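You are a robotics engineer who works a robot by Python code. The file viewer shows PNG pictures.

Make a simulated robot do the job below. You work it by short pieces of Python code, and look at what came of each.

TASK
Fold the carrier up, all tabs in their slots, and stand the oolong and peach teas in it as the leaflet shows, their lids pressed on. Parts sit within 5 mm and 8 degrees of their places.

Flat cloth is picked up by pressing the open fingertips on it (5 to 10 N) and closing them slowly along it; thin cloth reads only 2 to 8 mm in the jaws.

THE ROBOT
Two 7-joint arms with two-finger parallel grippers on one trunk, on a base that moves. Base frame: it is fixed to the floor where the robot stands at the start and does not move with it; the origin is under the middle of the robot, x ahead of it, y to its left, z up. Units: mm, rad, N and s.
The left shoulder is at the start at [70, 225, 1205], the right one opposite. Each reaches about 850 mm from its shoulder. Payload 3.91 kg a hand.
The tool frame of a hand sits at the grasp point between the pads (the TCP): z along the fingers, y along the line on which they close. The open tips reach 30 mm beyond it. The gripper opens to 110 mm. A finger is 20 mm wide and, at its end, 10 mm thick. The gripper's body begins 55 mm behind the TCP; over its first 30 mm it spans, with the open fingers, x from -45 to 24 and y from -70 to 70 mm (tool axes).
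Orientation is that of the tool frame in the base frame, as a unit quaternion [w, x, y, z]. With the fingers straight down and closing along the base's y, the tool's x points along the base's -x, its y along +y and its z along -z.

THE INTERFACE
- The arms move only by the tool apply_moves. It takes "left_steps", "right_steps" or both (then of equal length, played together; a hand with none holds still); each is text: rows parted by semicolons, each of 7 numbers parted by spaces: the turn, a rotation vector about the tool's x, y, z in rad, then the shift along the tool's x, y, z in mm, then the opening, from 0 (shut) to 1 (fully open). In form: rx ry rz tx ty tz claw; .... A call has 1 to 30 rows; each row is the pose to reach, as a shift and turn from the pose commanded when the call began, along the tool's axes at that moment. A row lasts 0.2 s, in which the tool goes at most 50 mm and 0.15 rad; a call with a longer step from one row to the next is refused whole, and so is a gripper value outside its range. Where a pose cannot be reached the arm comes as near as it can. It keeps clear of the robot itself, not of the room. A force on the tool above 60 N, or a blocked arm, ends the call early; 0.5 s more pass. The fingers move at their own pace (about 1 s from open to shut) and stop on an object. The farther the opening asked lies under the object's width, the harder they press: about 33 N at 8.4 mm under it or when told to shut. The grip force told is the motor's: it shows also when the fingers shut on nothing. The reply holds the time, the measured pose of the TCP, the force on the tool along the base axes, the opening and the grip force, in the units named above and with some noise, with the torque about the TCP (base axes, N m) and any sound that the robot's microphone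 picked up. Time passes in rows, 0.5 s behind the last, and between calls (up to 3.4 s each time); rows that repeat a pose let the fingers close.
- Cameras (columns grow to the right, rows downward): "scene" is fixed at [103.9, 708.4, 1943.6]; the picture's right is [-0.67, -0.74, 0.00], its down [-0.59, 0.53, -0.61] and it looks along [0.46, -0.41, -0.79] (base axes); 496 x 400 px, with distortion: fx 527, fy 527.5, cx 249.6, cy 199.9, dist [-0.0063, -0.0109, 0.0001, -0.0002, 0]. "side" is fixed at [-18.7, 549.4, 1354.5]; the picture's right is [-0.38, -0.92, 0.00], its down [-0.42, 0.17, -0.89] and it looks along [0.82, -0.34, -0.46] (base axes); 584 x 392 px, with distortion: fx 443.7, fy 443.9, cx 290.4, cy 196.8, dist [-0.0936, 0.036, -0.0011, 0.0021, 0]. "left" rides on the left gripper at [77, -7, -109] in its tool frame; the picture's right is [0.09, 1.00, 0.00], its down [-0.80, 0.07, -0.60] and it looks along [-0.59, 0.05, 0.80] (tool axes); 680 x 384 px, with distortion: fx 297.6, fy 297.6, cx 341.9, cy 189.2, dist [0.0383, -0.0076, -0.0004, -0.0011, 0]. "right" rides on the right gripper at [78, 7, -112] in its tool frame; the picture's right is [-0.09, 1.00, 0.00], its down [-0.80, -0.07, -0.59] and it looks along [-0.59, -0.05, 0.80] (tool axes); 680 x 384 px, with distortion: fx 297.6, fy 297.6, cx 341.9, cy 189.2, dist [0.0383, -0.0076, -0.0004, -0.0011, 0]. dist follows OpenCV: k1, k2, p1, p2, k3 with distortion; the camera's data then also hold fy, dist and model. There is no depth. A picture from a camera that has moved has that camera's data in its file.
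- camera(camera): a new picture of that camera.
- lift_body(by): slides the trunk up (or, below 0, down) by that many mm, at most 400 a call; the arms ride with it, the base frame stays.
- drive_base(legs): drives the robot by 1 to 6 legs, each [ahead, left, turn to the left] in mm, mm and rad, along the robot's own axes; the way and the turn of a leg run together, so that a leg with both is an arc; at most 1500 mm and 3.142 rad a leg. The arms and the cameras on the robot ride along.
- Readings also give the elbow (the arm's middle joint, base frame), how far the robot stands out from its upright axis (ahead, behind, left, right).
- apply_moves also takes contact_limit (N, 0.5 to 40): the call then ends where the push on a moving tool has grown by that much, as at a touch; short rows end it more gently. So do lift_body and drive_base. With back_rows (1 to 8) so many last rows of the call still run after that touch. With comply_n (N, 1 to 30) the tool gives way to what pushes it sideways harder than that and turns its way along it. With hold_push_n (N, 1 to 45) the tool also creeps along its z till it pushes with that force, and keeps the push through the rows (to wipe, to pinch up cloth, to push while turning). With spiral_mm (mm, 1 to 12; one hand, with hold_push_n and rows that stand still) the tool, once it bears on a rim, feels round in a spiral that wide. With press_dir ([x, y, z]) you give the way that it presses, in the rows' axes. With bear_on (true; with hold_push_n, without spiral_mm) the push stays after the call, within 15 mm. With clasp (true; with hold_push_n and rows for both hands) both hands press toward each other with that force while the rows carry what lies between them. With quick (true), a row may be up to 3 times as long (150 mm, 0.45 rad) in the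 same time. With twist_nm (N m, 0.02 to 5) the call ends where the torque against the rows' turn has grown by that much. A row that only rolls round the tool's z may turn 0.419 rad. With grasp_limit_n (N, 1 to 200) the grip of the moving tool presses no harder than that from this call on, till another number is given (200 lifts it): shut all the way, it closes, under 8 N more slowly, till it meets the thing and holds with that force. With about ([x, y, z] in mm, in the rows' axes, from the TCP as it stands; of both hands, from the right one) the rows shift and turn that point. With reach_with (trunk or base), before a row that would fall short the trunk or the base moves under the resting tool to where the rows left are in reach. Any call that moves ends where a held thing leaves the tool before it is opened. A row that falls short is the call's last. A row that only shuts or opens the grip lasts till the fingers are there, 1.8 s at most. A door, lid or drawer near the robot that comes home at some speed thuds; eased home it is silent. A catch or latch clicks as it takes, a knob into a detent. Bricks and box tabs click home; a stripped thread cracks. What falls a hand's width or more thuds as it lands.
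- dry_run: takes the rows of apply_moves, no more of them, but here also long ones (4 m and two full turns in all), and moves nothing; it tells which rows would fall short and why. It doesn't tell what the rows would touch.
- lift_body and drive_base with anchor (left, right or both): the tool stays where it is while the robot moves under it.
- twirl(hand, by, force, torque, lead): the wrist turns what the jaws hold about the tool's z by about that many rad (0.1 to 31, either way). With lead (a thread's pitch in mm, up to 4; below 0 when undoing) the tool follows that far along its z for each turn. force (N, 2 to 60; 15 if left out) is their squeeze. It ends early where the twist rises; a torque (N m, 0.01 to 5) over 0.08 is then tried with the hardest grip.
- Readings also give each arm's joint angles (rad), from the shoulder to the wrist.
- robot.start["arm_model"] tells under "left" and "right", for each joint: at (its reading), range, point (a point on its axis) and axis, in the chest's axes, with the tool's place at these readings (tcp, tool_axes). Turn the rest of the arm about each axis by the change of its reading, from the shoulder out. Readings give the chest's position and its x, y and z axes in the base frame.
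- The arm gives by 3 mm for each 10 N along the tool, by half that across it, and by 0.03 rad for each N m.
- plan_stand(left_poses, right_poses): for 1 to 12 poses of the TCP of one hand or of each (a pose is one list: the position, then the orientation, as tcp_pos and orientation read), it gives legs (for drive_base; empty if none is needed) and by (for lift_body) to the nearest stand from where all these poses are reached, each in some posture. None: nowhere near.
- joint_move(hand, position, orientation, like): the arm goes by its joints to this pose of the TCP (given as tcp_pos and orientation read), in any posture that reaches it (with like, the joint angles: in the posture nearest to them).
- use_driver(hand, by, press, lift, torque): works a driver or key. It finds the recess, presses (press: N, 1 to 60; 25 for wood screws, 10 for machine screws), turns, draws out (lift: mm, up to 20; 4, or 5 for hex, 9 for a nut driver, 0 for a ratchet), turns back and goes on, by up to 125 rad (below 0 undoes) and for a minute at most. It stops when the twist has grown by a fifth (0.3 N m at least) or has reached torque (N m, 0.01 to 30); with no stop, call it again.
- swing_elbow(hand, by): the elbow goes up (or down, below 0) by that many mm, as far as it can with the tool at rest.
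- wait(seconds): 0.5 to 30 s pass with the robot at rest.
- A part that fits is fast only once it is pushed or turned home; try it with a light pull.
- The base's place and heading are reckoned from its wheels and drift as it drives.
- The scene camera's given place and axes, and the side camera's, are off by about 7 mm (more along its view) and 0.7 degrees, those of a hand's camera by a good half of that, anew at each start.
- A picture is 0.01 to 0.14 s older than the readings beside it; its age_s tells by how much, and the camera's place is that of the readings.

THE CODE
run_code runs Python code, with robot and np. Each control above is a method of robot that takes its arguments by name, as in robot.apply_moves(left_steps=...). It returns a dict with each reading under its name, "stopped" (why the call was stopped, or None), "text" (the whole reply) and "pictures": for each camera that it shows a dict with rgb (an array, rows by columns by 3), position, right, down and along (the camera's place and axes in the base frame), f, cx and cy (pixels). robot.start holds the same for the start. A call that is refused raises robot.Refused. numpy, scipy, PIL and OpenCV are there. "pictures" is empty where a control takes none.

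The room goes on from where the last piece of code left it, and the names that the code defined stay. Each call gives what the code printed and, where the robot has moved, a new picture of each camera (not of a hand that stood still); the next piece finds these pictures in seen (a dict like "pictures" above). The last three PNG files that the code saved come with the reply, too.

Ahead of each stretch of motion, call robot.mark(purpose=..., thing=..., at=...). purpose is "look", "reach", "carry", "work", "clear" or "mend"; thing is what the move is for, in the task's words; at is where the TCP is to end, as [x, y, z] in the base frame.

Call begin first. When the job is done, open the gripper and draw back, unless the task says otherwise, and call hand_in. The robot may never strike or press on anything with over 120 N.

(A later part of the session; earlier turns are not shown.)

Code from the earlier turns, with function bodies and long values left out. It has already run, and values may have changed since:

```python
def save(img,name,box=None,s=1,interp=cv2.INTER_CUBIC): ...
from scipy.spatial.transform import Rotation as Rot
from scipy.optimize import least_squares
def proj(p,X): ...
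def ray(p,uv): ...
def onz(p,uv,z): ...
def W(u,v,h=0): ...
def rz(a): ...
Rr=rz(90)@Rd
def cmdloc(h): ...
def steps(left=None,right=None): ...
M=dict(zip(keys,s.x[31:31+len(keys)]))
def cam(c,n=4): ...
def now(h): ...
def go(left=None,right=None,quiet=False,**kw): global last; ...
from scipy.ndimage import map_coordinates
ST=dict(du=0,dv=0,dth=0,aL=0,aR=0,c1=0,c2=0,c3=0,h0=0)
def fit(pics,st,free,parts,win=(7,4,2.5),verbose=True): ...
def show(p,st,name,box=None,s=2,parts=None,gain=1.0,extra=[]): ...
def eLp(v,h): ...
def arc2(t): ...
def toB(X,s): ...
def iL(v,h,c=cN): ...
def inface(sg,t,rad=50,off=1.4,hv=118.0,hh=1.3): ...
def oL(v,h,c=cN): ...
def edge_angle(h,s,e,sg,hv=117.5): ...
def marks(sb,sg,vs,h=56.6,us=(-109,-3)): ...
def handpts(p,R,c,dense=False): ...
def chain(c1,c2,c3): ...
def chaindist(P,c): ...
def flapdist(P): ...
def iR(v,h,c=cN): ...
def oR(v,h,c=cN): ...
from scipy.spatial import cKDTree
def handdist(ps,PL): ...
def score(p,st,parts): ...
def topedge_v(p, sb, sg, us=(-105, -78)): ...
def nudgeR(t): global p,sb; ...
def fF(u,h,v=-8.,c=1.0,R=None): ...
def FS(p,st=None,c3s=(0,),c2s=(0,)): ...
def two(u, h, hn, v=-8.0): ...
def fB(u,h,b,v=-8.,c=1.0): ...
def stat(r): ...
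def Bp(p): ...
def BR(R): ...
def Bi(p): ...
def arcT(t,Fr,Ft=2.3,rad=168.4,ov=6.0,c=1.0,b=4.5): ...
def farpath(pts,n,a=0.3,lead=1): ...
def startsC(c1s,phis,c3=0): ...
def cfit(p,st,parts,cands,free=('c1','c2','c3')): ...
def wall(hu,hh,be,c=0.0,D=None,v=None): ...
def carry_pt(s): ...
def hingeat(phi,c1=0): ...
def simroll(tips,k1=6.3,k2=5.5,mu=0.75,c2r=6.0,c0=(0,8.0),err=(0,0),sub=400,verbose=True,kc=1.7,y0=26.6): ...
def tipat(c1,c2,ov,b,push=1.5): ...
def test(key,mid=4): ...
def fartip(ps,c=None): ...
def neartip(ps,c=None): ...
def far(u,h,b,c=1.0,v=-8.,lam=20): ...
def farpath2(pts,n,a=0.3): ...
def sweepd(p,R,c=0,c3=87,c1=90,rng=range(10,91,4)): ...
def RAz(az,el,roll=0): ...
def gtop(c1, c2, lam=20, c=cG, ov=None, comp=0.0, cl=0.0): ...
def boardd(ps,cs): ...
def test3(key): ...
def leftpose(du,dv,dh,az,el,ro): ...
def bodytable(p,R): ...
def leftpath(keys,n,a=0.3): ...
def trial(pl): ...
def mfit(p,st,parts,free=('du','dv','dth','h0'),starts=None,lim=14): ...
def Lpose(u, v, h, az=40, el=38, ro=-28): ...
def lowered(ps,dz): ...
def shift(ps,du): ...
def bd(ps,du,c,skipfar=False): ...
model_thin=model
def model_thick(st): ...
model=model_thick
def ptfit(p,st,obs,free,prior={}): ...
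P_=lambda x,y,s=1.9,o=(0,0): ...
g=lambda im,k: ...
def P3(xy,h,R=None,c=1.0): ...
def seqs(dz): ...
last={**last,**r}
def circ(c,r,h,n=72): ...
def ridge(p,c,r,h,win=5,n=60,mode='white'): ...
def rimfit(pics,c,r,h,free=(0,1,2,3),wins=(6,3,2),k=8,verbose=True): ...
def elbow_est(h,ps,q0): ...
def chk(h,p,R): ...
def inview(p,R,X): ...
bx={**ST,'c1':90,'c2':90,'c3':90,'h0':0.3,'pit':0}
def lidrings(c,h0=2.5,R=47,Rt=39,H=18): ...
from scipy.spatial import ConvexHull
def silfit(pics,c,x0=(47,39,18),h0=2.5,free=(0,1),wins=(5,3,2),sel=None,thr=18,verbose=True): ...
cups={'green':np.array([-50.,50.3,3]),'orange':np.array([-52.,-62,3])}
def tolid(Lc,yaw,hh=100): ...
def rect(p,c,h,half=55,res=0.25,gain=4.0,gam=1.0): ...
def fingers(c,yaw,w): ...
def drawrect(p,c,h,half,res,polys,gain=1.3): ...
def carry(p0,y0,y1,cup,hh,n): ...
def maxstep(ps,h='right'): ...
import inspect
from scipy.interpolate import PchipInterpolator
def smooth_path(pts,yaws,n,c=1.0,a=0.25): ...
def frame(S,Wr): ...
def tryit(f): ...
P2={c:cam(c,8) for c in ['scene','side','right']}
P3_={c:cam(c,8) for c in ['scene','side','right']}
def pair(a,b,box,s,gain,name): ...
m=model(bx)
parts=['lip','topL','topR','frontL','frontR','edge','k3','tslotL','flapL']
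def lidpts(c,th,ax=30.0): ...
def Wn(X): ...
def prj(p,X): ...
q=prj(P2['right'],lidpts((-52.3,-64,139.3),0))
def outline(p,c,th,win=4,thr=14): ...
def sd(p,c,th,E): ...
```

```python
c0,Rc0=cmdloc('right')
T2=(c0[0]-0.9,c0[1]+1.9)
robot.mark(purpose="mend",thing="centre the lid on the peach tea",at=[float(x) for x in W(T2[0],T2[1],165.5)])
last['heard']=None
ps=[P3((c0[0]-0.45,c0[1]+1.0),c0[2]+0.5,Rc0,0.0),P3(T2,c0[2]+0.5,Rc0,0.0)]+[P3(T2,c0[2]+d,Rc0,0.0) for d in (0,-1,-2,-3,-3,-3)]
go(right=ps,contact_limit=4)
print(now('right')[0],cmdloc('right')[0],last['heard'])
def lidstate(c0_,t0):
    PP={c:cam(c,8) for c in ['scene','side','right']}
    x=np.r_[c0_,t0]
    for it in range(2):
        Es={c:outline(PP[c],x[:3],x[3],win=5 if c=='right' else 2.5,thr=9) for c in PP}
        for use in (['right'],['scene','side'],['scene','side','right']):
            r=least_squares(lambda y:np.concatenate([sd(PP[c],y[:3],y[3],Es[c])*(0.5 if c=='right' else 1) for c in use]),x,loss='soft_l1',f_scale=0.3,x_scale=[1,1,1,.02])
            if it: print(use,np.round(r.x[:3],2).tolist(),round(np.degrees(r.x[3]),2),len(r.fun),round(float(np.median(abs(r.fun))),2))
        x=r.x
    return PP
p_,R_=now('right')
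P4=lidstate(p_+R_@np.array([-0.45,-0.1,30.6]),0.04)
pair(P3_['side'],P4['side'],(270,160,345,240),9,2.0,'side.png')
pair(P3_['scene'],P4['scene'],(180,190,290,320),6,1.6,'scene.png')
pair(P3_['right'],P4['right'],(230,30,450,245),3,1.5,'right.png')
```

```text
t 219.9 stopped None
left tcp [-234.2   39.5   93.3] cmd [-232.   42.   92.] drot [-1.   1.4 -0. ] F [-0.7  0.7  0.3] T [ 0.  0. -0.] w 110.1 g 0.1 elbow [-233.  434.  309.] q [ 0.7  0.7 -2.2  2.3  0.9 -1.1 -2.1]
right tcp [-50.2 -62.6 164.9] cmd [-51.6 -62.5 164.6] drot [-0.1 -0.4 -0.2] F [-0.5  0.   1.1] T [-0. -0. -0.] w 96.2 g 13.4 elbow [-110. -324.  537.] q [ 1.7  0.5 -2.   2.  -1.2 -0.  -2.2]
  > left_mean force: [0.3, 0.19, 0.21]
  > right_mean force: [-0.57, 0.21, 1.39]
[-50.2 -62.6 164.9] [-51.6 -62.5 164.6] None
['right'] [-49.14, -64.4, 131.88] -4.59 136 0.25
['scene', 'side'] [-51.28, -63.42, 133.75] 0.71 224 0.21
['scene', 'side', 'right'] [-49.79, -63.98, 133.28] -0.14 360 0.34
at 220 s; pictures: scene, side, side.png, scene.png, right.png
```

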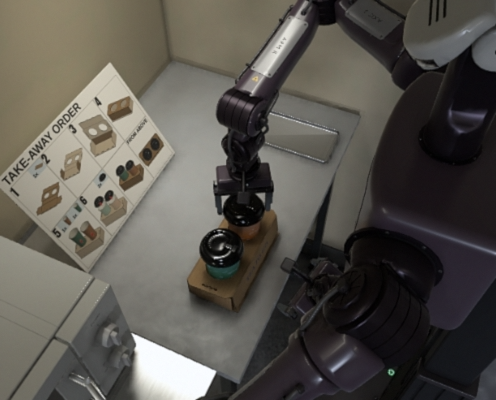

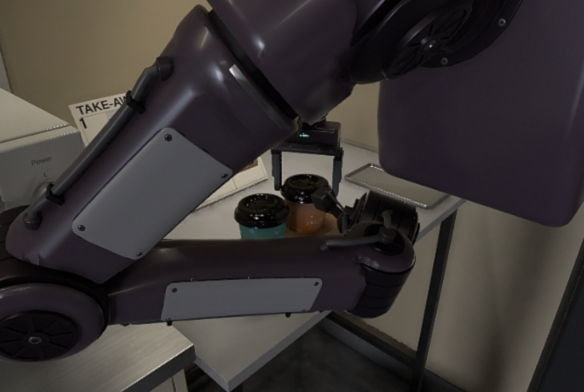

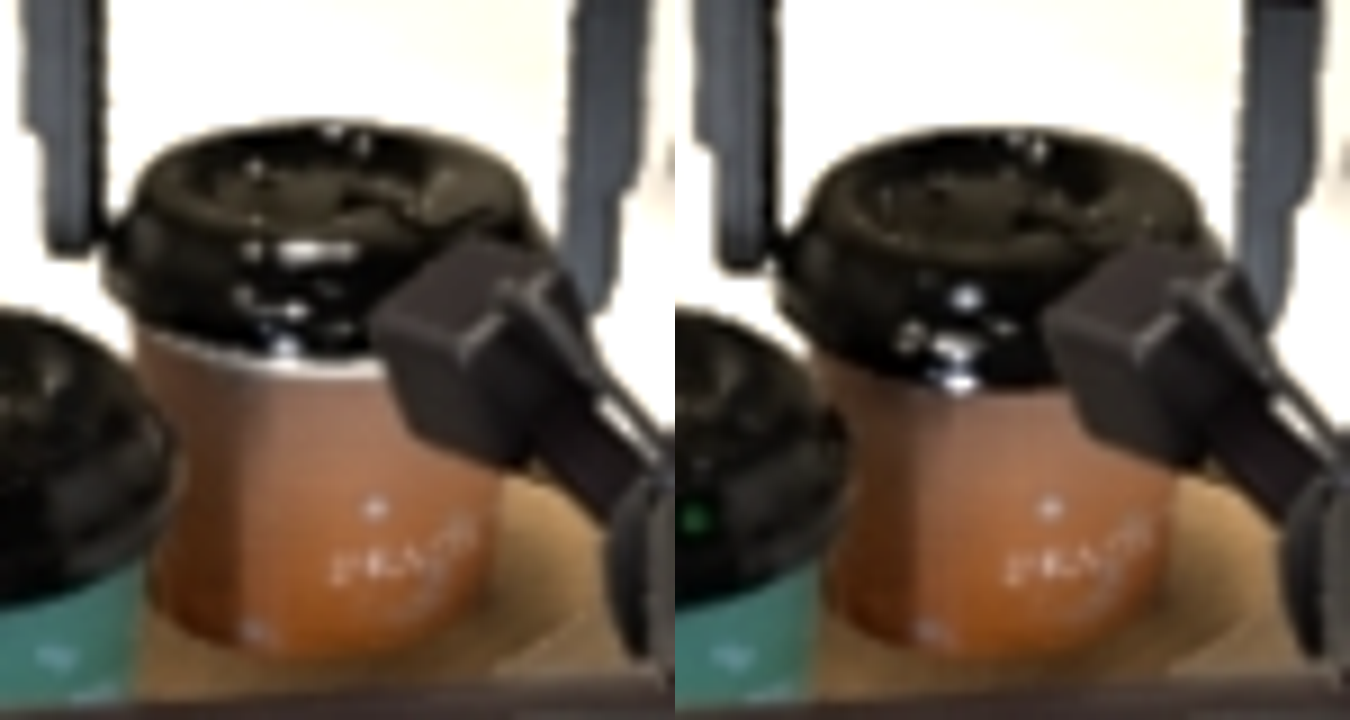

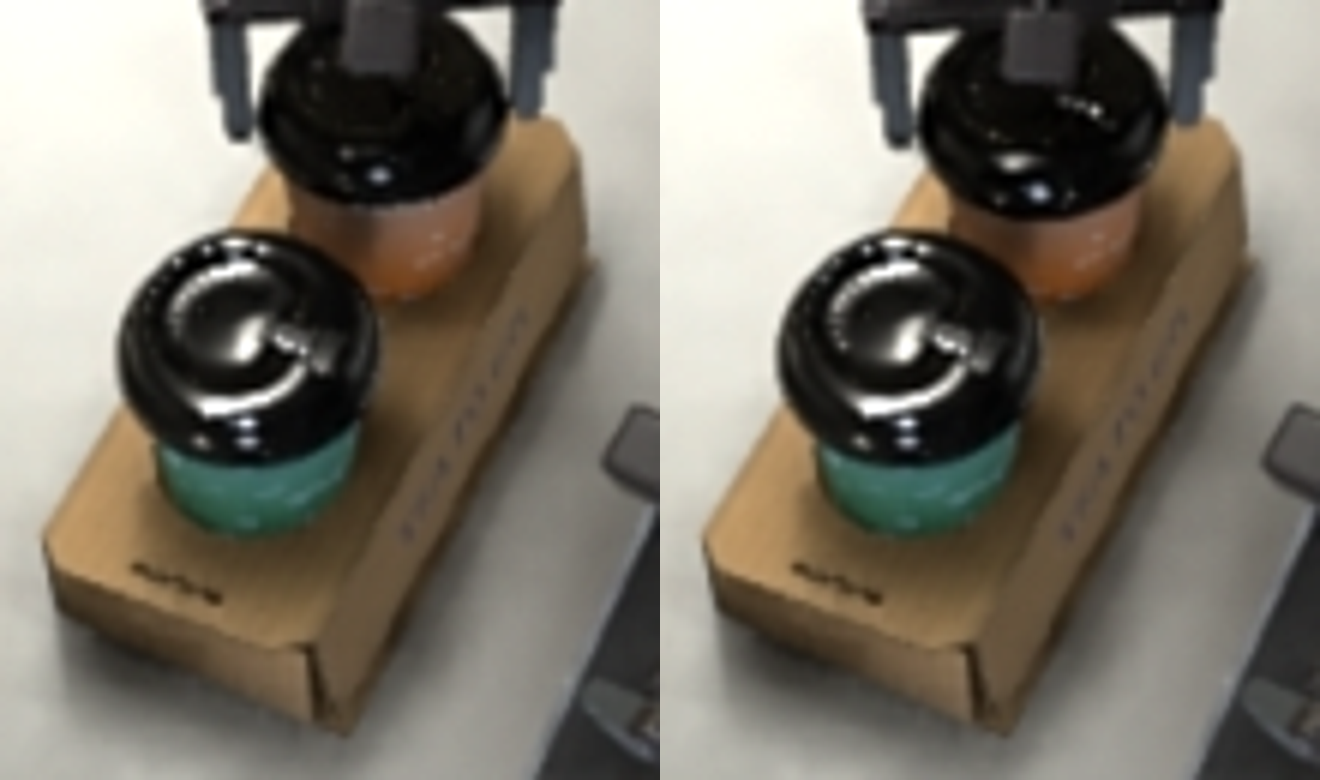

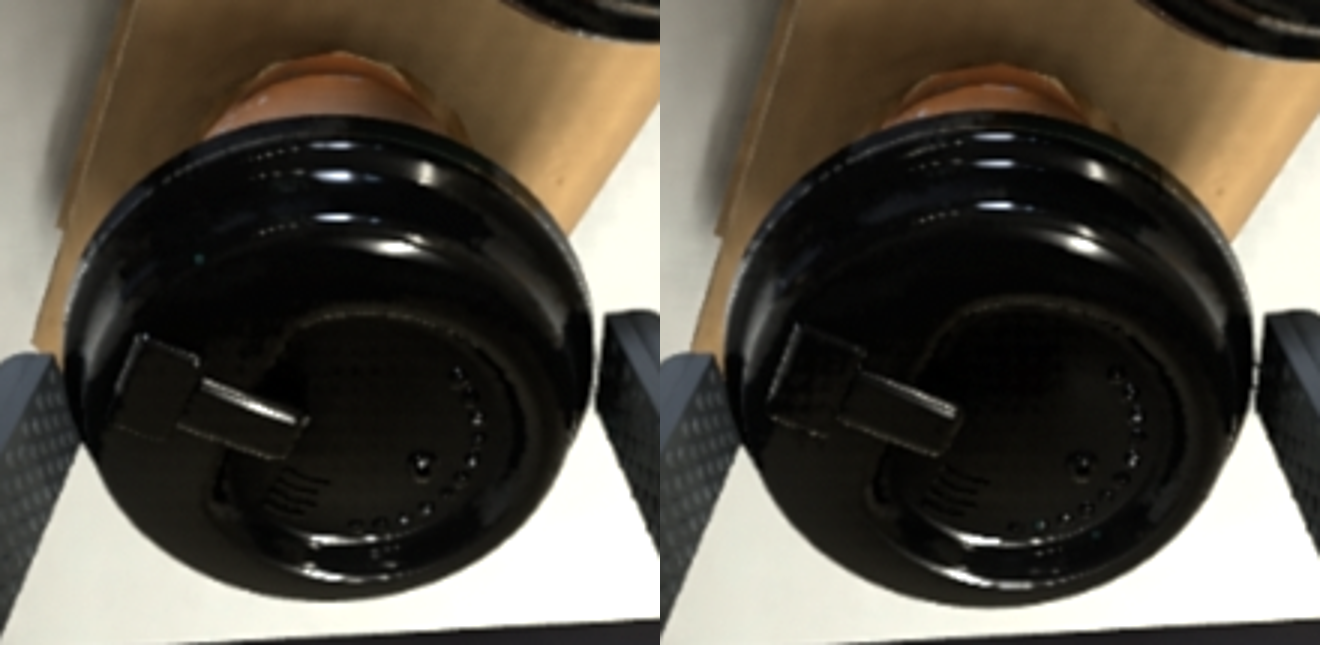

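```python
c0,Rc0=cmdloc('right'); T2=(c0[0],c0[1])
robot.mark(purpose="work",thing="press the lid onto the peach tea",at=[float(x) for x in W(T2[0],T2[1],160)])
last['heard']=None
go(right=[P3(T2,c0[2]-1.25*(i+1),Rc0,0.0) for i in range(10)],contact_limit=20)
print(now('right')[0],cmdloc('right')[0],last['heard'])
```

```text
t 222.3 stopped None
left tcp [-234.5   40.5   93.7] cmd [-232.   42.   92.] drot [-1.   1.3  0. ] F [ 0.2 -0.1  0.1] T [0. 0. 0.] w 110.1 g 0.0 elbow [-230.  437.  309.] q [ 0.7  0.7 -2.2  2.3  0.9 -1.1 -2.1]
right tcp [-51.  -62.1 156.8] cmd [-51.6 -62.5 152.1] drot [-0.  -0.4 -0.6] F [-1.1 -2.5 13.8] T [-0.1  0.  -0.1] w 96.4 g 14.2 elbow [-109. -322.  529.] q [ 1.7  0.5 -2.   2.  -1.2 -0.1 -2.2]
  > heard: snap
[-51.  -62.1 156.8] [-51.6 -62.5 152.1] snap
at 222 s; pictures: scene, right, side
```

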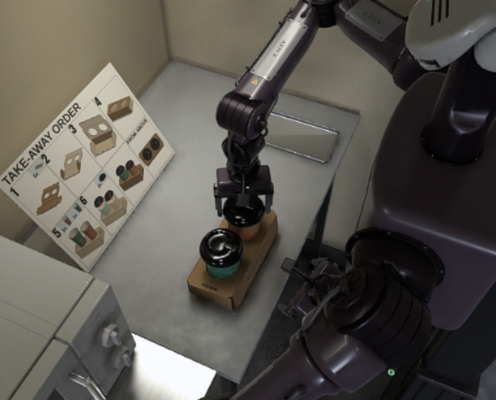

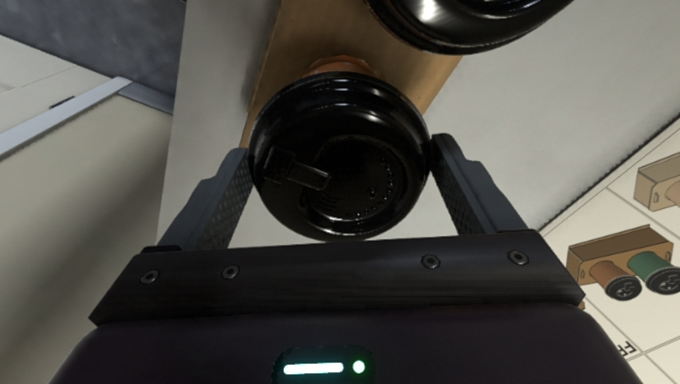

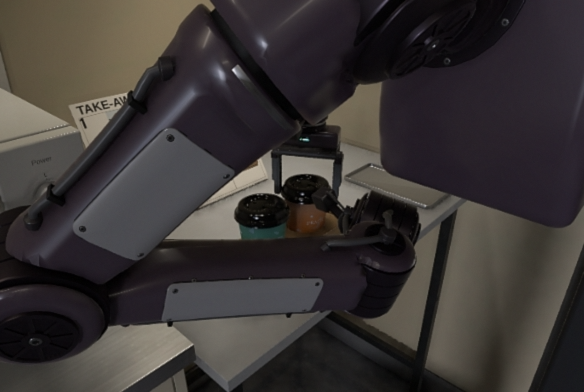

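```python
np.set_printoptions(suppress=True,precision=2,linewidth=160)
found=[]
for k,v in list(globals().items()):
    try:
        if isinstance(v,dict) and 'rgb' in v and np.shape(v['rgb'])[:2]==(400,496): found.append((k,v))
        elif isinstance(v,dict):
            for k2,v2 in v.items():
                if isinstance(v2,dict) and 'rgb' in v2 and np.shape(v2['rgb'])[:2]==(400,496): found.append((k+'.'+str(k2),v2))
    except Exception: pass
ref=np.asarray(P2['scene']['rgb'],np.float32).mean(2)
def lk(im,box):
    x0,y0,x1,y1=box; yy,xx=np.mgrid[y0:y1,x0:x1].astype(float); a=ref[y0:y1,x0:x1].ravel()
    r=least_squares(lambda x:x[2]*map_coordinates(im,[yy.ravel()+x[1],xx.ravel()+x[0]],order=3)+x[3]-a,[0,0,1,0],diff_step=None,x_scale=[1,1,.1,10])
    return np.round(r.x[:2],2).tolist(),round(float(np.std(r.fun)),1)
for k,v in found:
    im=np.asarray(v['rgb'],float).mean(2)
    print(k,'corner',lk(im,(222,292,236,303)),'slot',lk(im,(200,281,221,294)),'lipcorner',lk(im,(232,307,244,316)))
pl,Rl=cmdloc('left'); print(pl,'\n',Rl)
```

```text
seen.scene corner ([-0.34, -2.0], 3.2) slot ([-0.59, -1.03], 5.0) lipcorner ([0.12, -0.03], 2.6)
P.scene corner ([-0.01, 0.03], 0.7) slot ([0.0, -0.01], 0.5) lipcorner ([-0.01, 0.0], 0.5)
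A.scene corner ([3.46, -7.52], 8.5) slot ([-2.73, -2.56], 12.2) lipcorner ([2.26, 3.77], 6.3)
C.scene corner ([3.46, -7.52], 8.5) slot ([-2.73, -2.56], 12.2) lipcorner ([2.26, 3.77], 6.3)
A1.scene corner ([-1.03, -4.52], 8.1) slot ([11.35, -10.15], 12.2) lipcorner ([-2.82, 3.7], 11.0)
C1.scene corner ([-1.03, -4.52], 8.1) slot ([11.35, -10.15], 12.2) lipcorner ([-2.82, 3.7], 11.0)
P2.scene corner ([-0.0, -0.0], 0.0) slot ([0.0, 0.0], 0.0) lipcorner ([0.0, 0.0], 0.0)
ps_.scene corner ([-0.09, -0.22], 5.0) slot ([-0.17, -0.13], 3.0) lipcorner ([-0.02, -0.32], 3.3)
pc_ corner ([-0.03, -0.17], 4.5) slot ([-0.06, -0.02], 2.4) lipcorner ([0.0, -0.24], 2.7)
pcd corner ([0.01, 0.11], 1.2) slot ([0.03, 0.06], 1.2) lipcorner ([-0.04, 0.02], 0.5)
P3_.scene corner ([-0.38, -1.86], 3.0) slot ([-0.54, -0.91], 4.8) lipcorner ([-0.04, 0.02], 2.9)
PP.scene corner ([-0.38, -1.86], 3.0) slot ([-0.54, -0.91], 4.8) lipcorner ([-0.04, 0.02], 2.9)
P4.scene corner ([-0.32, -1.83], 2.9) slot ([-0.51, -0.88], 4.7) lipcorner ([-0.04, 0.01], 2.8)
[-232.   42.   92.] 
 [[ 0.85 -0.28  0.45]
 [-0.1  -0.92 -0.38]
 [ 0.52  0.28 -0.81]]
at 222 s; pictures: none, as the robot has not moved
```

```python
P5={c:cam(c,8) for c in ['scene','side','right','left']}
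st=dict(bx); st.update(c1=88,c2=88,c3=80)
def top_and_tab(s):
    m=model(s); return np.round(m['k3'],1).tolist(), np.round(m['edge'][[2,-3]],1).tolist()
print(top_and_tab(st))
try:
    s2=fit([P5['scene']],st,('c1','c2','c3'),['topL','topR','frontR','edge'])
    print(s2)
except Exception as e: print(repr(e)); s2=st
if isinstance(s2,tuple): s2=s2[0]
print(top_and_tab(s2))
parts=['lip','topL','topR','frontL','frontR','edge','k3','tslotL','backL']
show(P5['scene'],s2,'a.png',(185,195,290,320),8,gain=1.6,parts=parts)
show(P5['right'],s2,'b.png',(200,0,480,180),4,gain=1.4,parts=parts+['holeR'])
show(P5['left'],s2,'c.png',(120,0,480,60),4,gain=1.6,parts=parts)
```

```text
([[-103.2, 111.6, 71.2], [-106.3, -123.8, 71.2]], [[-118.8, 93.0, 10.8], [-121.4, -104.8, 10.8]])
{'c1': 92.41, 'c2': 95.74, 'c3': 75.75} n 82 med 0.19
{'du': 3.8, 'dv': -7.5, 'dth': -0.75, 'aL': 90, 'aR': 90, 'c1': np.float64(92.41002544005508), 'c2': np.float64(95.74366092723238), 'c3': np.float64(75.75026445241338), 'h0': 0.3, 'pit': 0}
([[-107.3, 111.6, 47.8], [-110.3, -123.7, 47.8]], [[-114.3, 93.0, -14.2], [-116.9, -104.8, -14.2]])
at 222 s; pictures: a.png, b.png, c.png
```

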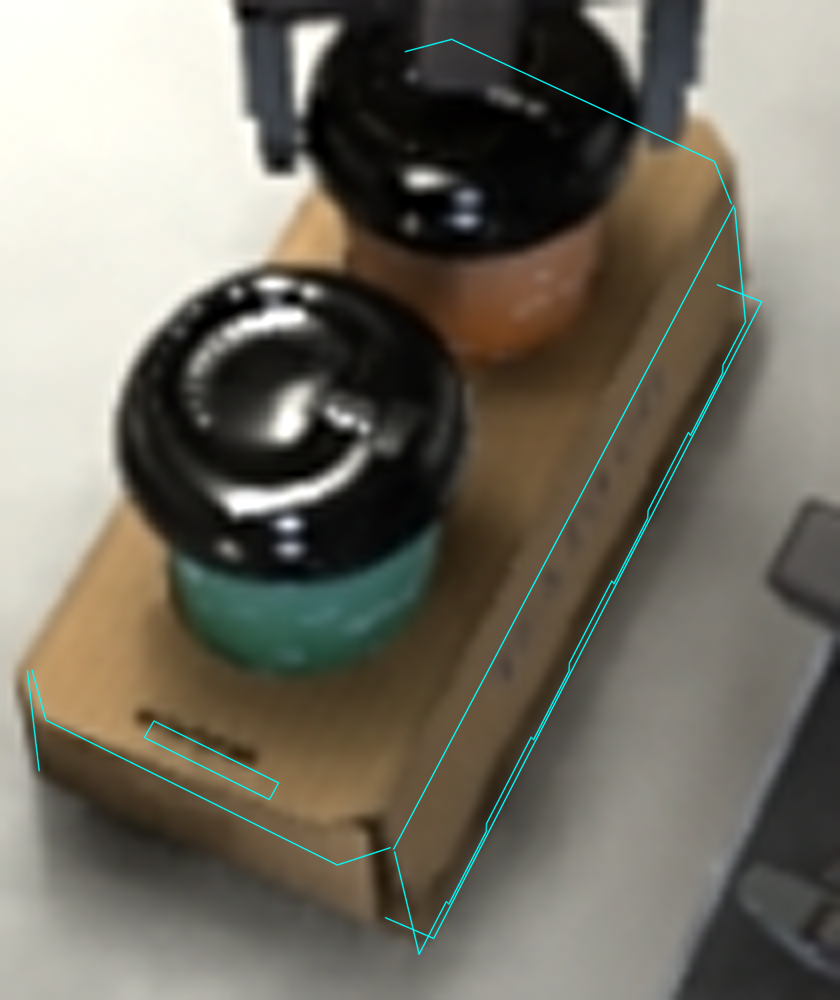

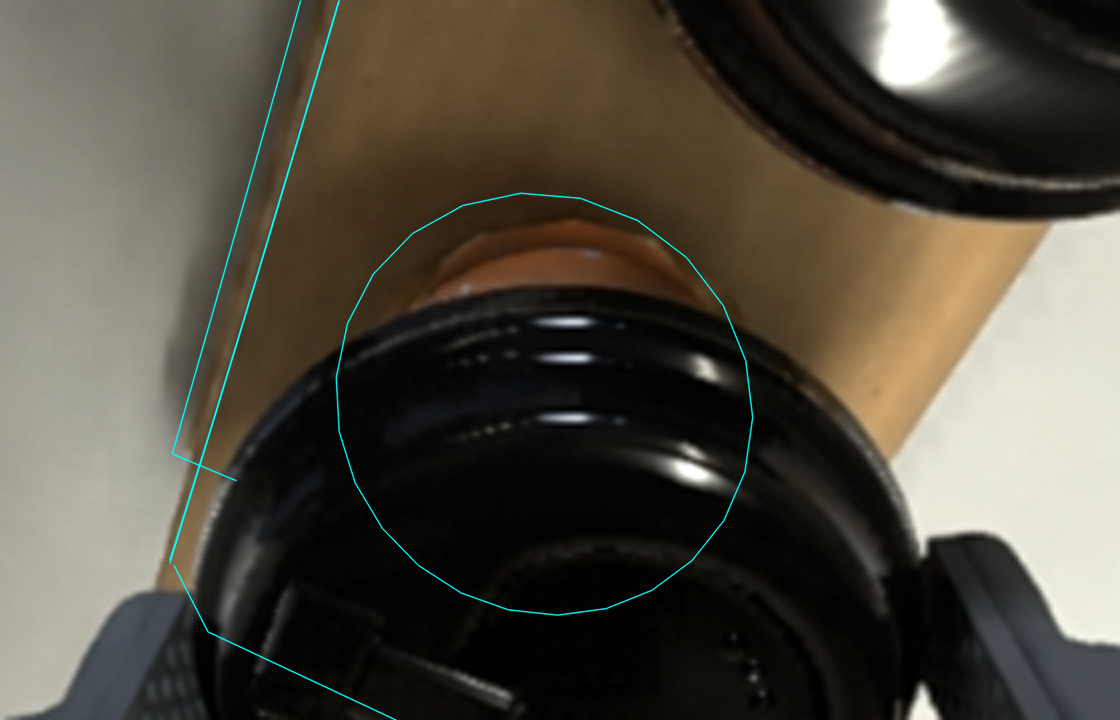

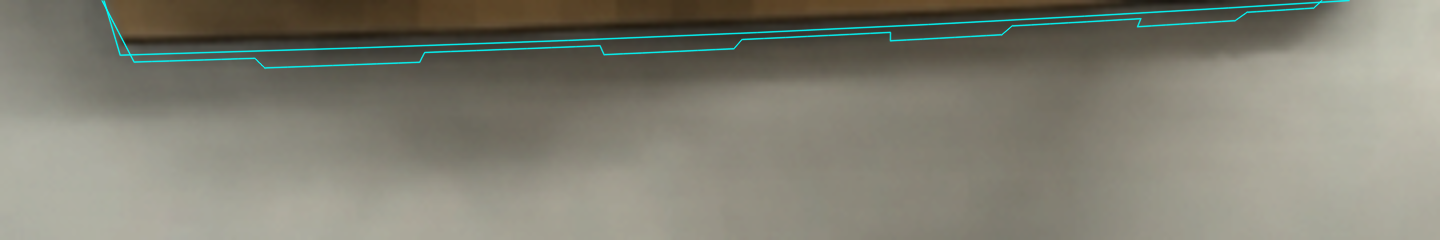

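```python
def feat(s):
    m=model(s); return prj(P5['scene'],np.array([m['topL'][2:4].mean(0),m['tslotL'][:4].mean(0)]))
f0=feat(bx)
def mk(x): s=dict(bx); s.update(c1=x[0],c2=x[1],c3=x[2]); return s
def res(x):
    s=mk(x); m=model(s)
    return np.r_[(feat(s)-f0-np.array([[-0.35,-1.9],[-0.55,-0.95]])).ravel(), 0.5*(prj(P5['scene'],m['frontR'][1:2])[0]-np.array([185+744/8-0.5,195+287/8-0.5]))]
r=least_squares(res,[88,88,80]); s2=mk(r.x); print(r.x,r.fun); print(top_and_tab(s2))
show(P5['scene'],s2,'a.png',(185,195,290,320),8,gain=1.6,parts=parts)
show(P5['right'],s2,'b.png',(200,0,480,180),4,gain=1.4,parts=parts+['holeR'])
show(P5['left'],s2,'c.png',(120,0,480,60),4,gain=1.6,parts=parts)
hp=handpts(np.zeros(3),np.eye(3),0.0,dense=True); print(np.shape(hp),np.min(hp,0),np.max(hp,0)); print(cups)
```

```text
[89.33 87.02 86.05] [-0.17  0.27  0.08  0.01  0.13 -0.47]
([[-104.7, 111.6, 70.5], [-107.8, -123.7, 70.5]], [[-113.5, 92.9, 8.7], [-116.1, -104.8, 8.7]])
(565, 3) [ -45.  -70. -225.] [120.38  70.    30.  ]
{'green': array([-50. ,  50.3,   3. ]), 'orange': array([-52., -62.,   3.])}
at 222 s; pictures: a.png, b.png, c.png
```

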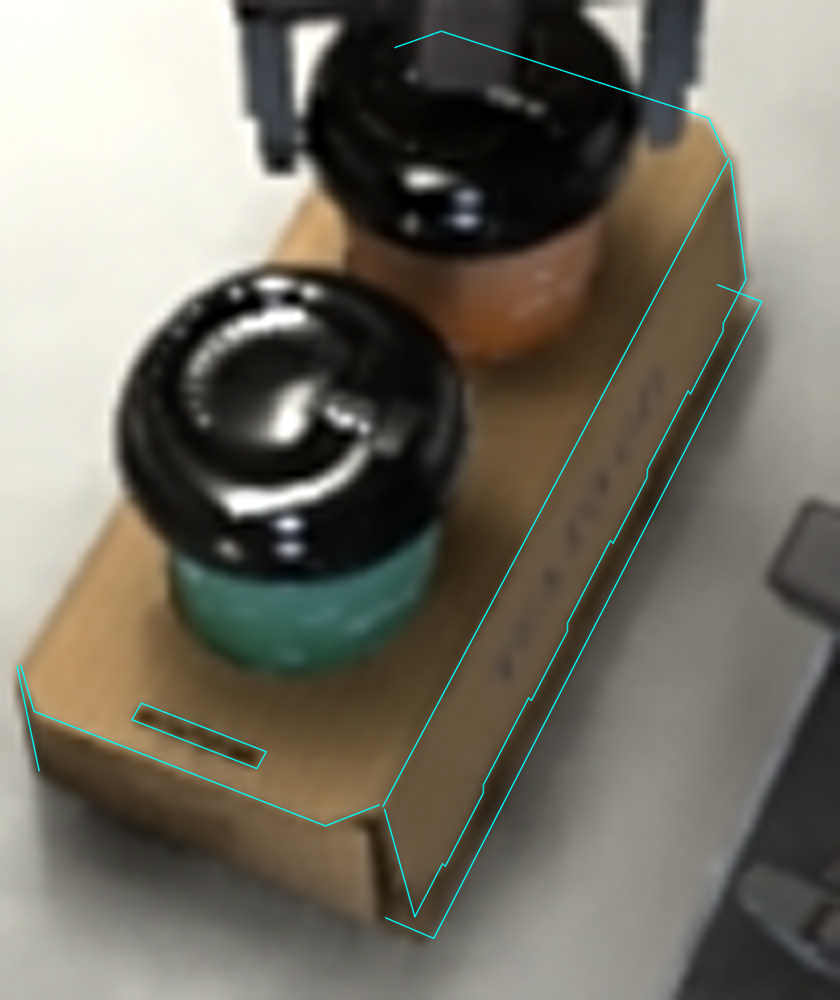

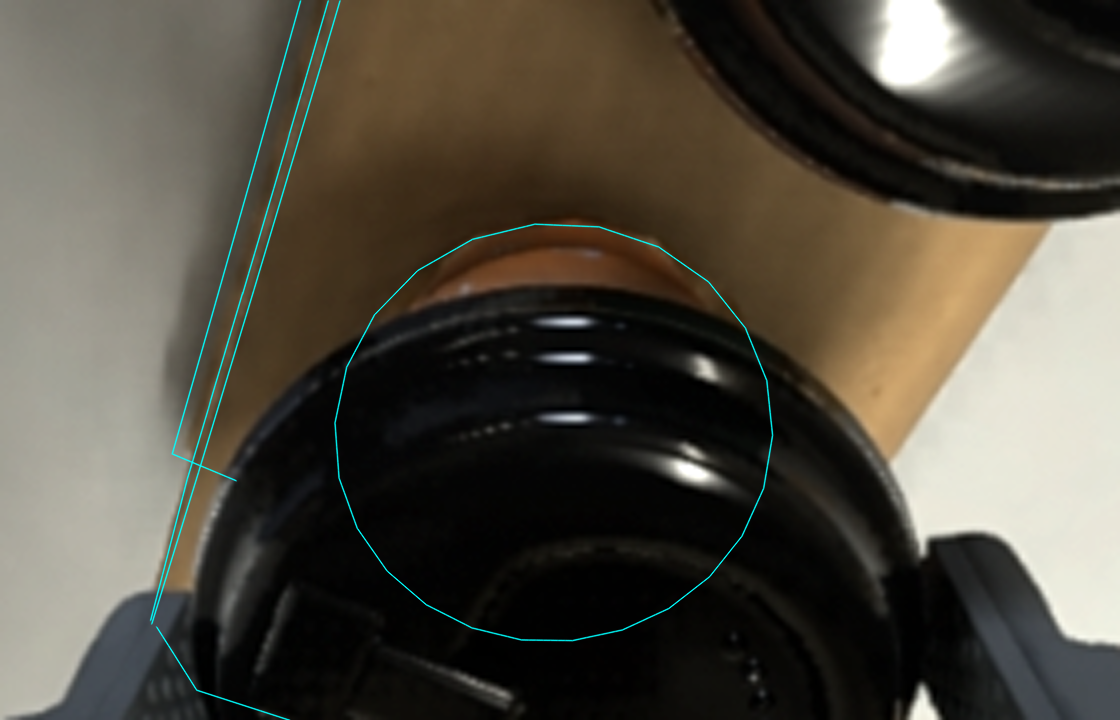

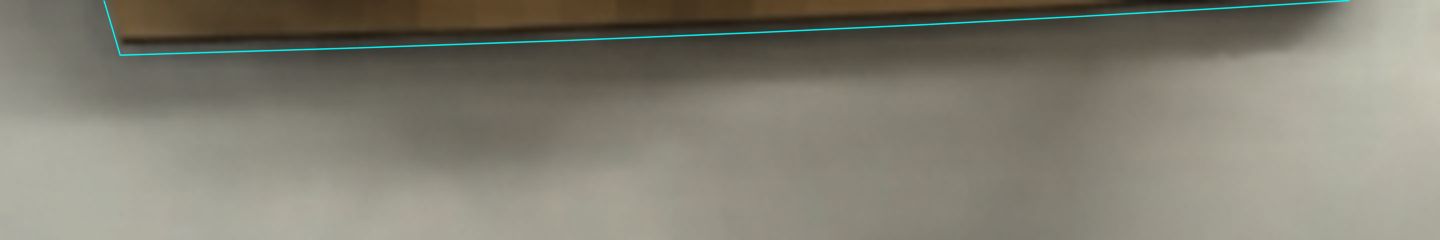

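```python
CUPS=[np.array([-50.5,50.0]),np.array([-51.0,-63.3])]
def cupd(X):
    out=1e9
    for c in CUPS:
        r=np.linalg.norm(X[:,:2]-c,axis=1); h=X[:,2]
        d1=np.maximum(r-(30+0.11*np.clip(h,0,135)),h-135)
        a=np.maximum(r-48.3,0); b=np.maximum(np.maximum(132-h,h-140),0); d2=np.where((a>0)|(b>0),np.hypot(a,b),-1)
        a=np.maximum(r-43,0); b=np.maximum(np.maximum(132-h,h-154),0); d3=np.where((a>0)|(b>0),np.hypot(a,b),-1)
        out=min(out,d1.min(),d2.min(),d3.min())
    return out
def densehand(p,R,c):
    w=55*c; pts=[handpts(np.zeros(3),np.eye(3),c,dense=True)]
    xs,ys=np.meshgrid(np.linspace(-45,24,12),np.linspace(-70,70,25)); pts.append(np.c_[xs.ravel(),ys.ravel(),np.full(xs.size,-55.)])
    for z in np.linspace(-55,30,25):
        t=10 if z>8 else 16
        for s in (-1,1):
            for x in (-10,0,10):
                for y in (w,w+t): pts.append(np.array([[x,s*y,z]]))
    return np.vstack(pts)@R.T+p
def leanR(yaw,lean,az):   # hand's top leans toward direction az
    a=np.radians(az); return Rot.from_rotvec(np.radians(lean)*np.array([-np.sin(a),np.cos(a),0])).as_matrix()@rz(yaw)@Rr
for yaw in (180,165,150):
    for lean,az in ((10,250),(15,250),(20,250)):
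        R_=leanR(yaw,lean,az); tip=np.array([-91,-113,66.]); p=tip-30*R_[:,2]
        print(yaw,lean,np.round(R_[:,2],2),round(cupd(densehand(p,R_,0)),1))
pl,Rl=cmdloc('left')
for u in (-142,-128): 
    X=densehand(np.array([u,36,42.]),Rl,0); fi=X[:,2]<72
    print(u,round(cupd(X),1),'max u below 72:',X[fi,0].max().round(1),'min h',X[:,2].min().round(1))
```

```text
180 10 [ 0.06  0.16 -0.98] 1.4
180 15 [ 0.09  0.24 -0.97] 6.1
180 20 [ 0.12  0.32 -0.94] 12.8
165 10 [ 0.06  0.16 -0.98] 6.5
165 15 [ 0.09  0.24 -0.97] 13.7
165 20 [ 0.12  0.32 -0.94] 13.8
150 10 [ 0.06  0.16 -0.98] 10.9
150 15 [ 0.09  0.24 -0.97] 15.8
150 20 [ 0.12  0.32 -0.94] 16.0
-142 19.9 max u below 72: -117.2 min h 9.8
-128 11.7 max u below 72: -103.2 min h 9.8
at 222 s; pictures: none, as the robot has not moved
```

```python
def spline_rows(X,n,a=0.3):
    X=np.array(X,float); d=np.r_[0,np.cumsum(np.linalg.norm(np.diff(X[:,:3],axis=0),axis=1))]
    f=PchipInterpolator(d,X,axis=0); t=np.arange(1,n+1)/n; vm=1/(1-a)
    s=np.where(t<a,vm*t*t/(2*a),np.where(t>1-a,1-vm*(1-t)**2/(2*a),vm*(t-a/2)))
    return f(s*d[-1])
RP=leanR(160,15,250); tipP=np.array([-91,-113,80.]); pP=tipP-30*RP[:,2]; print(pP)
cr=cmdloc('right')[0]
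Xr=[[cr[0],cr[1],156.5,210,0,1],[cr[0],cr[1],187,209,0,1],[-69,-86,198,196,4,0.7],[-92,-118,180,174,11,0.1],[pP[0],pP[1],140,162,14.5,0],[pP[0],pP[1],pP[2],160,15,0]]
N=14
pr=[(x[:3],leanR(x[3],x[4],250),float(np.clip(x[5],0,1))) for x in spline_rows(Xr,N)]
Xl=[[-232,42,92,1],[-200,40,72,0],[-165,37,50,0],[-143,36,42,0]]
plf=[(x[:3],Rl,float(np.clip(x[3],0,1))) for x in spline_rows(Xl,N)]
for a,b in zip(pr,plf):
    print(np.round(a[0],1),round(a[2],2),[round(cupd(densehand(a[0],a[1],c)),1) for c in (a[2],1.0)],'|',np.round(b[0],1),round(b[2],2),[round(densehand(b[0],b[1],c)[:,2].min(),1) for c in (b[2],1.0)],
          round(cKDTree(densehand(*a)).query(densehand(*b))[0].min(),1))
print(maxstep(pr),maxstep(plf,'left'))
print(robot.dry_run(**steps(plf+[(np.array([-126,36,42.]),Rl,0.0)],pr+[(pP-[0,0,20],RP,0.0)]))['text'][:500])
```

```text
[ -93.66 -120.3   108.98]
[-51.6 -62.5 159.3] 1.0 [np.float64(6.6), np.float64(6.6)] | [-230.9   41.9   91.3] 0.95 [np.float64(44.7), np.float64(43.9)] 67.0
[-51.6 -62.5 167.3] 1.0 [np.float64(6.6), np.float64(6.6)] | [-227.8   41.8   89.4] 0.81 [np.float64(44.9), np.float64(42.0)] 68.3
[-51.6 -62.5 178.7] 1.0 [np.float64(11.0), np.float64(11.0)] | [-222.5   41.5   86.1] 0.57 [np.float64(45.2), np.float64(38.7)] 72.8
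[-52.1 -63.1 189. ] 0.99 [np.float64(11.9), np.float64(12.3)] | [-215.1   41.    81.4] 0.28 [np.float64(44.9), np.float64(34.0)] 75.1
[-62.6 -77.3 196.6] 0.82 [np.float64(13.5), np.float64(13.9)] | [-206.3   40.4   75.9] 0.05 [np.float64(42.9), np.float64(28.5)] 81.9
[-74.1 -93.  197. ] 0.59 [np.float64(13.9), np.float64(15.0)] | [-197.4   39.8   70.3] 0.0 [np.float64(38.1), np.float64(23.0)] 90.4
[ -85.9 -109.5  189.8] 0.29 [np.float64(7.3), np.float64(9.6)] | [-188.7   39.    64.4] 0.0 [np.float64(32.2), np.float64(17.1)] 100.5
[ -92.1 -118.1  179.4] 0.1 [np.float64(4.3), np.float64(5.8)] | [-180.    38.2   58.5] 0.0 [np.float64(26.3), np.float64(11.1)] 106.8
[ -93.2 -119.6  163.2] 0.03 [np.float64(2.2), np.float64(7.0)] | [-171.1   37.4   53.1] 0.0 [np.float64(20.9), np.float64(5.7)] 105.6
[ -93.6 -120.3  143.3] 0.0 [np.float64(7.1), np.float64(14.0)] | [-161.9   36.8   48.6] 0.0 [np.float64(16.4), np.float64(1.2)] 101.7
[ -93.7 -120.3  128.3] 0.0 [np.float64(10.1), np.float64(18.6)] | [-153.8   36.4   45.4] 0.0 [np.float64(13.2), np.float64(-2.0)] 97.5
[ -93.7 -120.3  117.5] 0.0 [np.float64(11.8), np.float64(21.1)] | [-147.8   36.2   43.4] 0.0 [np.float64(11.2), np.float64(-4.0)] 93.9
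[ -93.7 -120.3  111.1] 0.0 [np.float64(12.5), np.float64(22.0)] | [-144.2   36.    42.3] 0.0 [np.float64(10.1), np.float64(-5.1)] 91.6
[ -93.7 -120.3  109. ] 0.0 [np.float64(12.7), np.float64(21.7)] | [-143.   36.   42.] 0.0 [np.float64(9.8), np.float64(-5.4)] 90.8
(np.float64(21.5), np.float64(0.181)) (np.float64(10.6), np.float64(0.0))
every row is in reach
at 222 s; pictures: scene, side
```

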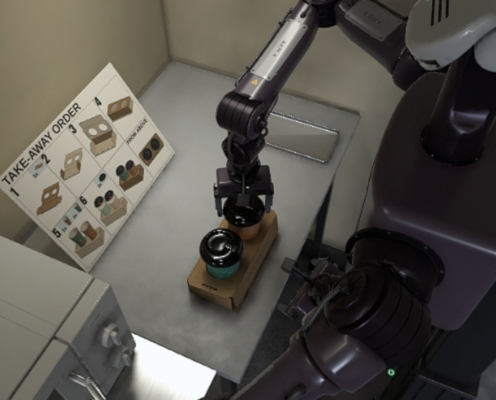

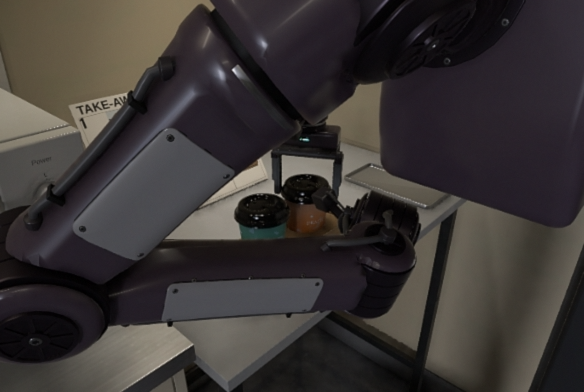

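```python
Xr=[[cr[0],cr[1],156.5,210,0,1],[cr[0],cr[1],188,207,0,1],[-71,-89,200,193,4,0.7],[-99,-128,184,175,10.5,0.1],[-101,-131,150,164,14,0],[pP[0],pP[1],pP[2],160,15,0]]
N=16
pr=[(x[:3],leanR(x[3],x[4],250),float(np.clip(x[5],0,1))) for x in spline_rows(Xr,N)]
plf=[(x[:3],Rl,0.0) for x in spline_rows(Xl,N)]
print([round(float(min(cupd(densehand(a[0],a[1],c)) for c in (a[2],min(1,a[2]+.4)))),1) for a in pr])
print(maxstep(pr),maxstep(plf,'left'))
print(robot.dry_run(**steps(plf,pr))['text'][:300])
robot.mark(purpose="work",thing="lid on the peach tea: light pull to check it holds",at=[float(x) for x in W(cr[0],cr[1],157.5)])
last['heard']=None
go(right=[P3(cr[:2],h_,Rc0,0.0) for h_ in (154.5,156.8,157.8,157.8,157.8)])
```

```text
[6.6, 6.6, 8.9, 12.1, 11.3, 16.7, 15.2, 11.9, 11.1, 11.7, 14.7, 18.0, 17.0, 14.4, 12.4, 11.7]
(np.float64(21.3), np.float64(0.148)) (np.float64(9.2), np.float64(0.0))
every row is in reach
t 223.4 stopped None
left tcp [-235.    40.2   93.8] cmd [-232.   42.   92.] drot [-0.96  1.4   0.01] F [-0.2  0.6  0.3] T [-0.01  0.01  0.01] w 110.1 g 0.1 elbow [-231.  437.  306.] q [ 0.69  0.67 -2.2   2.31  0.91 -1.09 -2.14]
right tcp [-50.8 -61.8 156.9] cmd [-51.6 -62.5 157.8] drot [-0.04 -0.39 -0.38] F [ 0.2 -0.4 -1.6] T [-0.03  0.   -0.06] w 95.8 g 12.4 elbow [-108. -321.  529.] q [ 1.7   0.53 -2.    1.97 -1.19 -0.05 -2.24]
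  > left_mean force: [0.33, 0.34, -0.17]
  > right_mean force: [0.04, -0.11, -0.6]
at 223 s; pictures: scene, side
```

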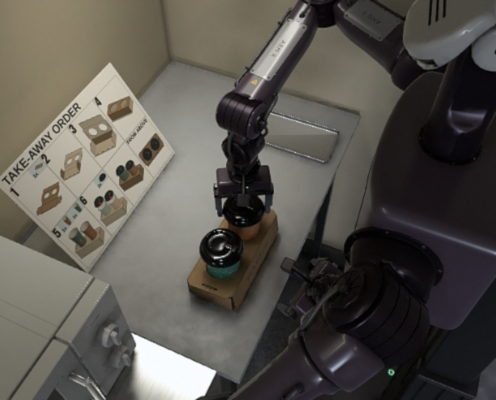

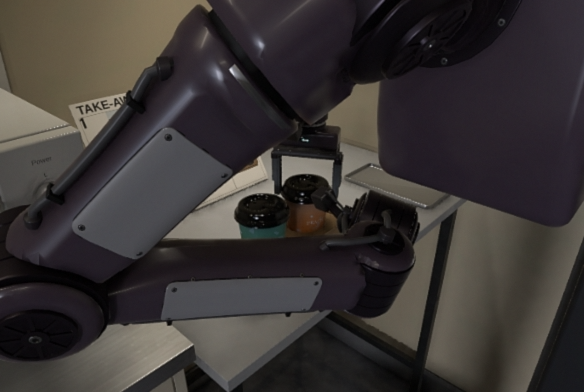

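```python
go(right=[P3(cr[:2],159.1,Rc0,0.0)]*4)
```

```text
t 224.3 stopped None
left tcp [-235.    40.2   93.7] cmd [-232.   42.   92.] drot [-0.96  1.4   0.01] F [-0.  -0.3  0.6] T [-0.03 -0.02  0.  ] w 110.1 g 0.0 elbow [-234.  435.  307.] q [ 0.69  0.67 -2.2   2.31  0.91 -1.09 -2.14]
right tcp [-50.3 -62.  156.9] cmd [-51.6 -62.5 159.1] drot [-0.06 -0.36 -0.28] F [-0.6  0.3 -4.3] T [-0.   -0.03 -0.01] w 95.8 g 12.4 elbow [-108. -321.  529.] q [ 1.7   0.53 -2.    1.97 -1.19 -0.05 -2.24]
  > left_mean force: [0.18, -0.46, 0.22]
  > right_mean force: [-0.15, -0.2, -3.82]
at 224 s; pictures: scene, side
```

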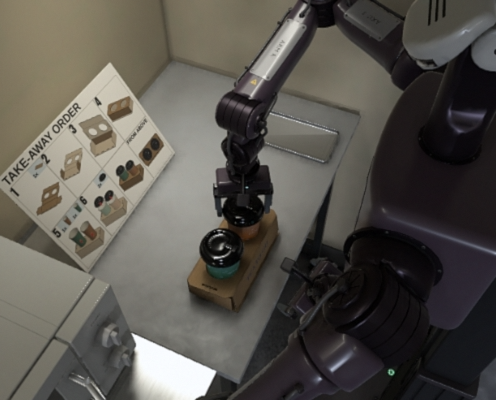

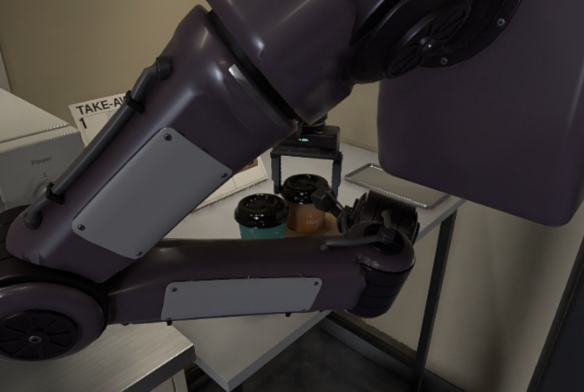

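```python
robot.mark(purpose="clear",thing="lid on the peach tea",at=[float(x) for x in W(cr[0],cr[1],157.5)])
go(right=[P3(cr[:2],157.5,Rc0,0.0)]+[P3(cr[:2],157.5,Rc0,1.0)]*3,quiet=True)
print(last['right_gripper_width'],last['right_wrist_force'],last['stopped'])
if last['right_gripper_width']>107 and not last['stopped']:
    robot.mark(purpose="mend",thing="carrier's front tabs, sprung out of their slots",at=[float(x) for x in W(*pP)])
    go(left=plf,right=pr)
```

```text
109.9 [-1.2, 0.6, 0.4] None
t 230.0 stopped None
left tcp [-148.3   32.7   42.3] cmd [-143.   36.   42.] drot [-0.84  1.65  0.16] F [0.6 0.1 0.1] T [-0.02 -0.    0.  ] w 0.1 g 23.7 elbow [-251.  448.  307.] q [ 0.6   0.74 -1.74  2.08  0.08 -0.94 -1.63]
right tcp [ -93.6 -120.7  108.6] cmd [ -93.7 -120.3  109. ] drot [ 0.14 -0.33 -0.12] F [-0.7 -0.5 -0.2] T [-0.01 -0.03  0.  ] w 45.3 g 0.8 elbow [-206. -437.  480.] q [ 1.5   1.02 -2.05  2.18 -0.85 -0.3  -1.78]
at 230 s; pictures: scene, right, left, side
```

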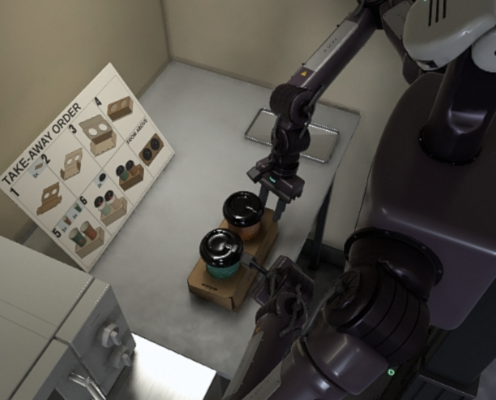

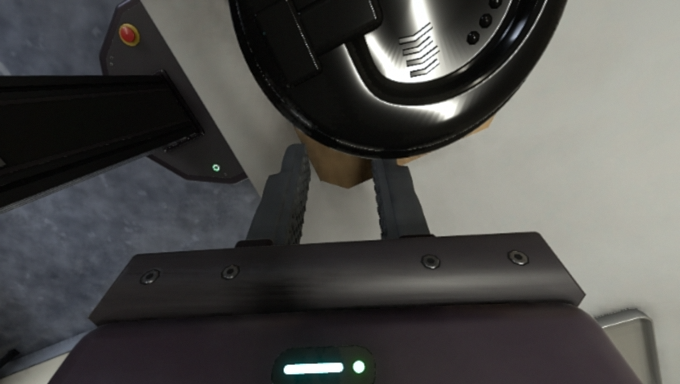

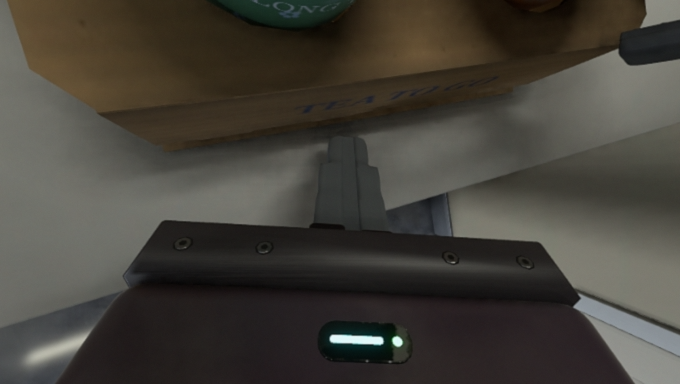

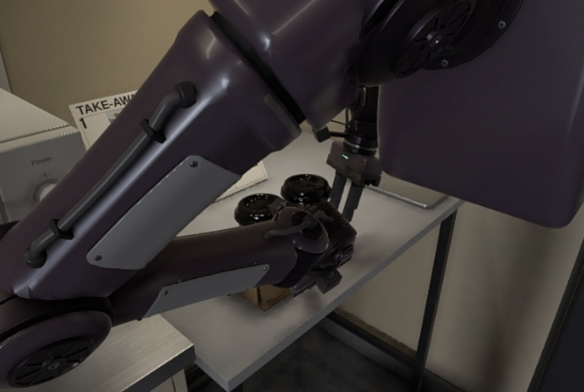

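```python
P6={c:cam(c,8) for c in ['scene','side','right','left']}
save(g(P6['left']['rgb'],2.6),'a.png',(80,30,600,175),3)
show(P6['left'],s2,'b.png',(0,0,680,190),2,gain=2.0,parts=parts+['slot0','slot1','slot2','slot3'])
save(g(P6['side']['rgb'],2.2),'c.png',(220,160,380,320),6)
```

```text
at 232 s; pictures: a.png, b.png, c.png
```

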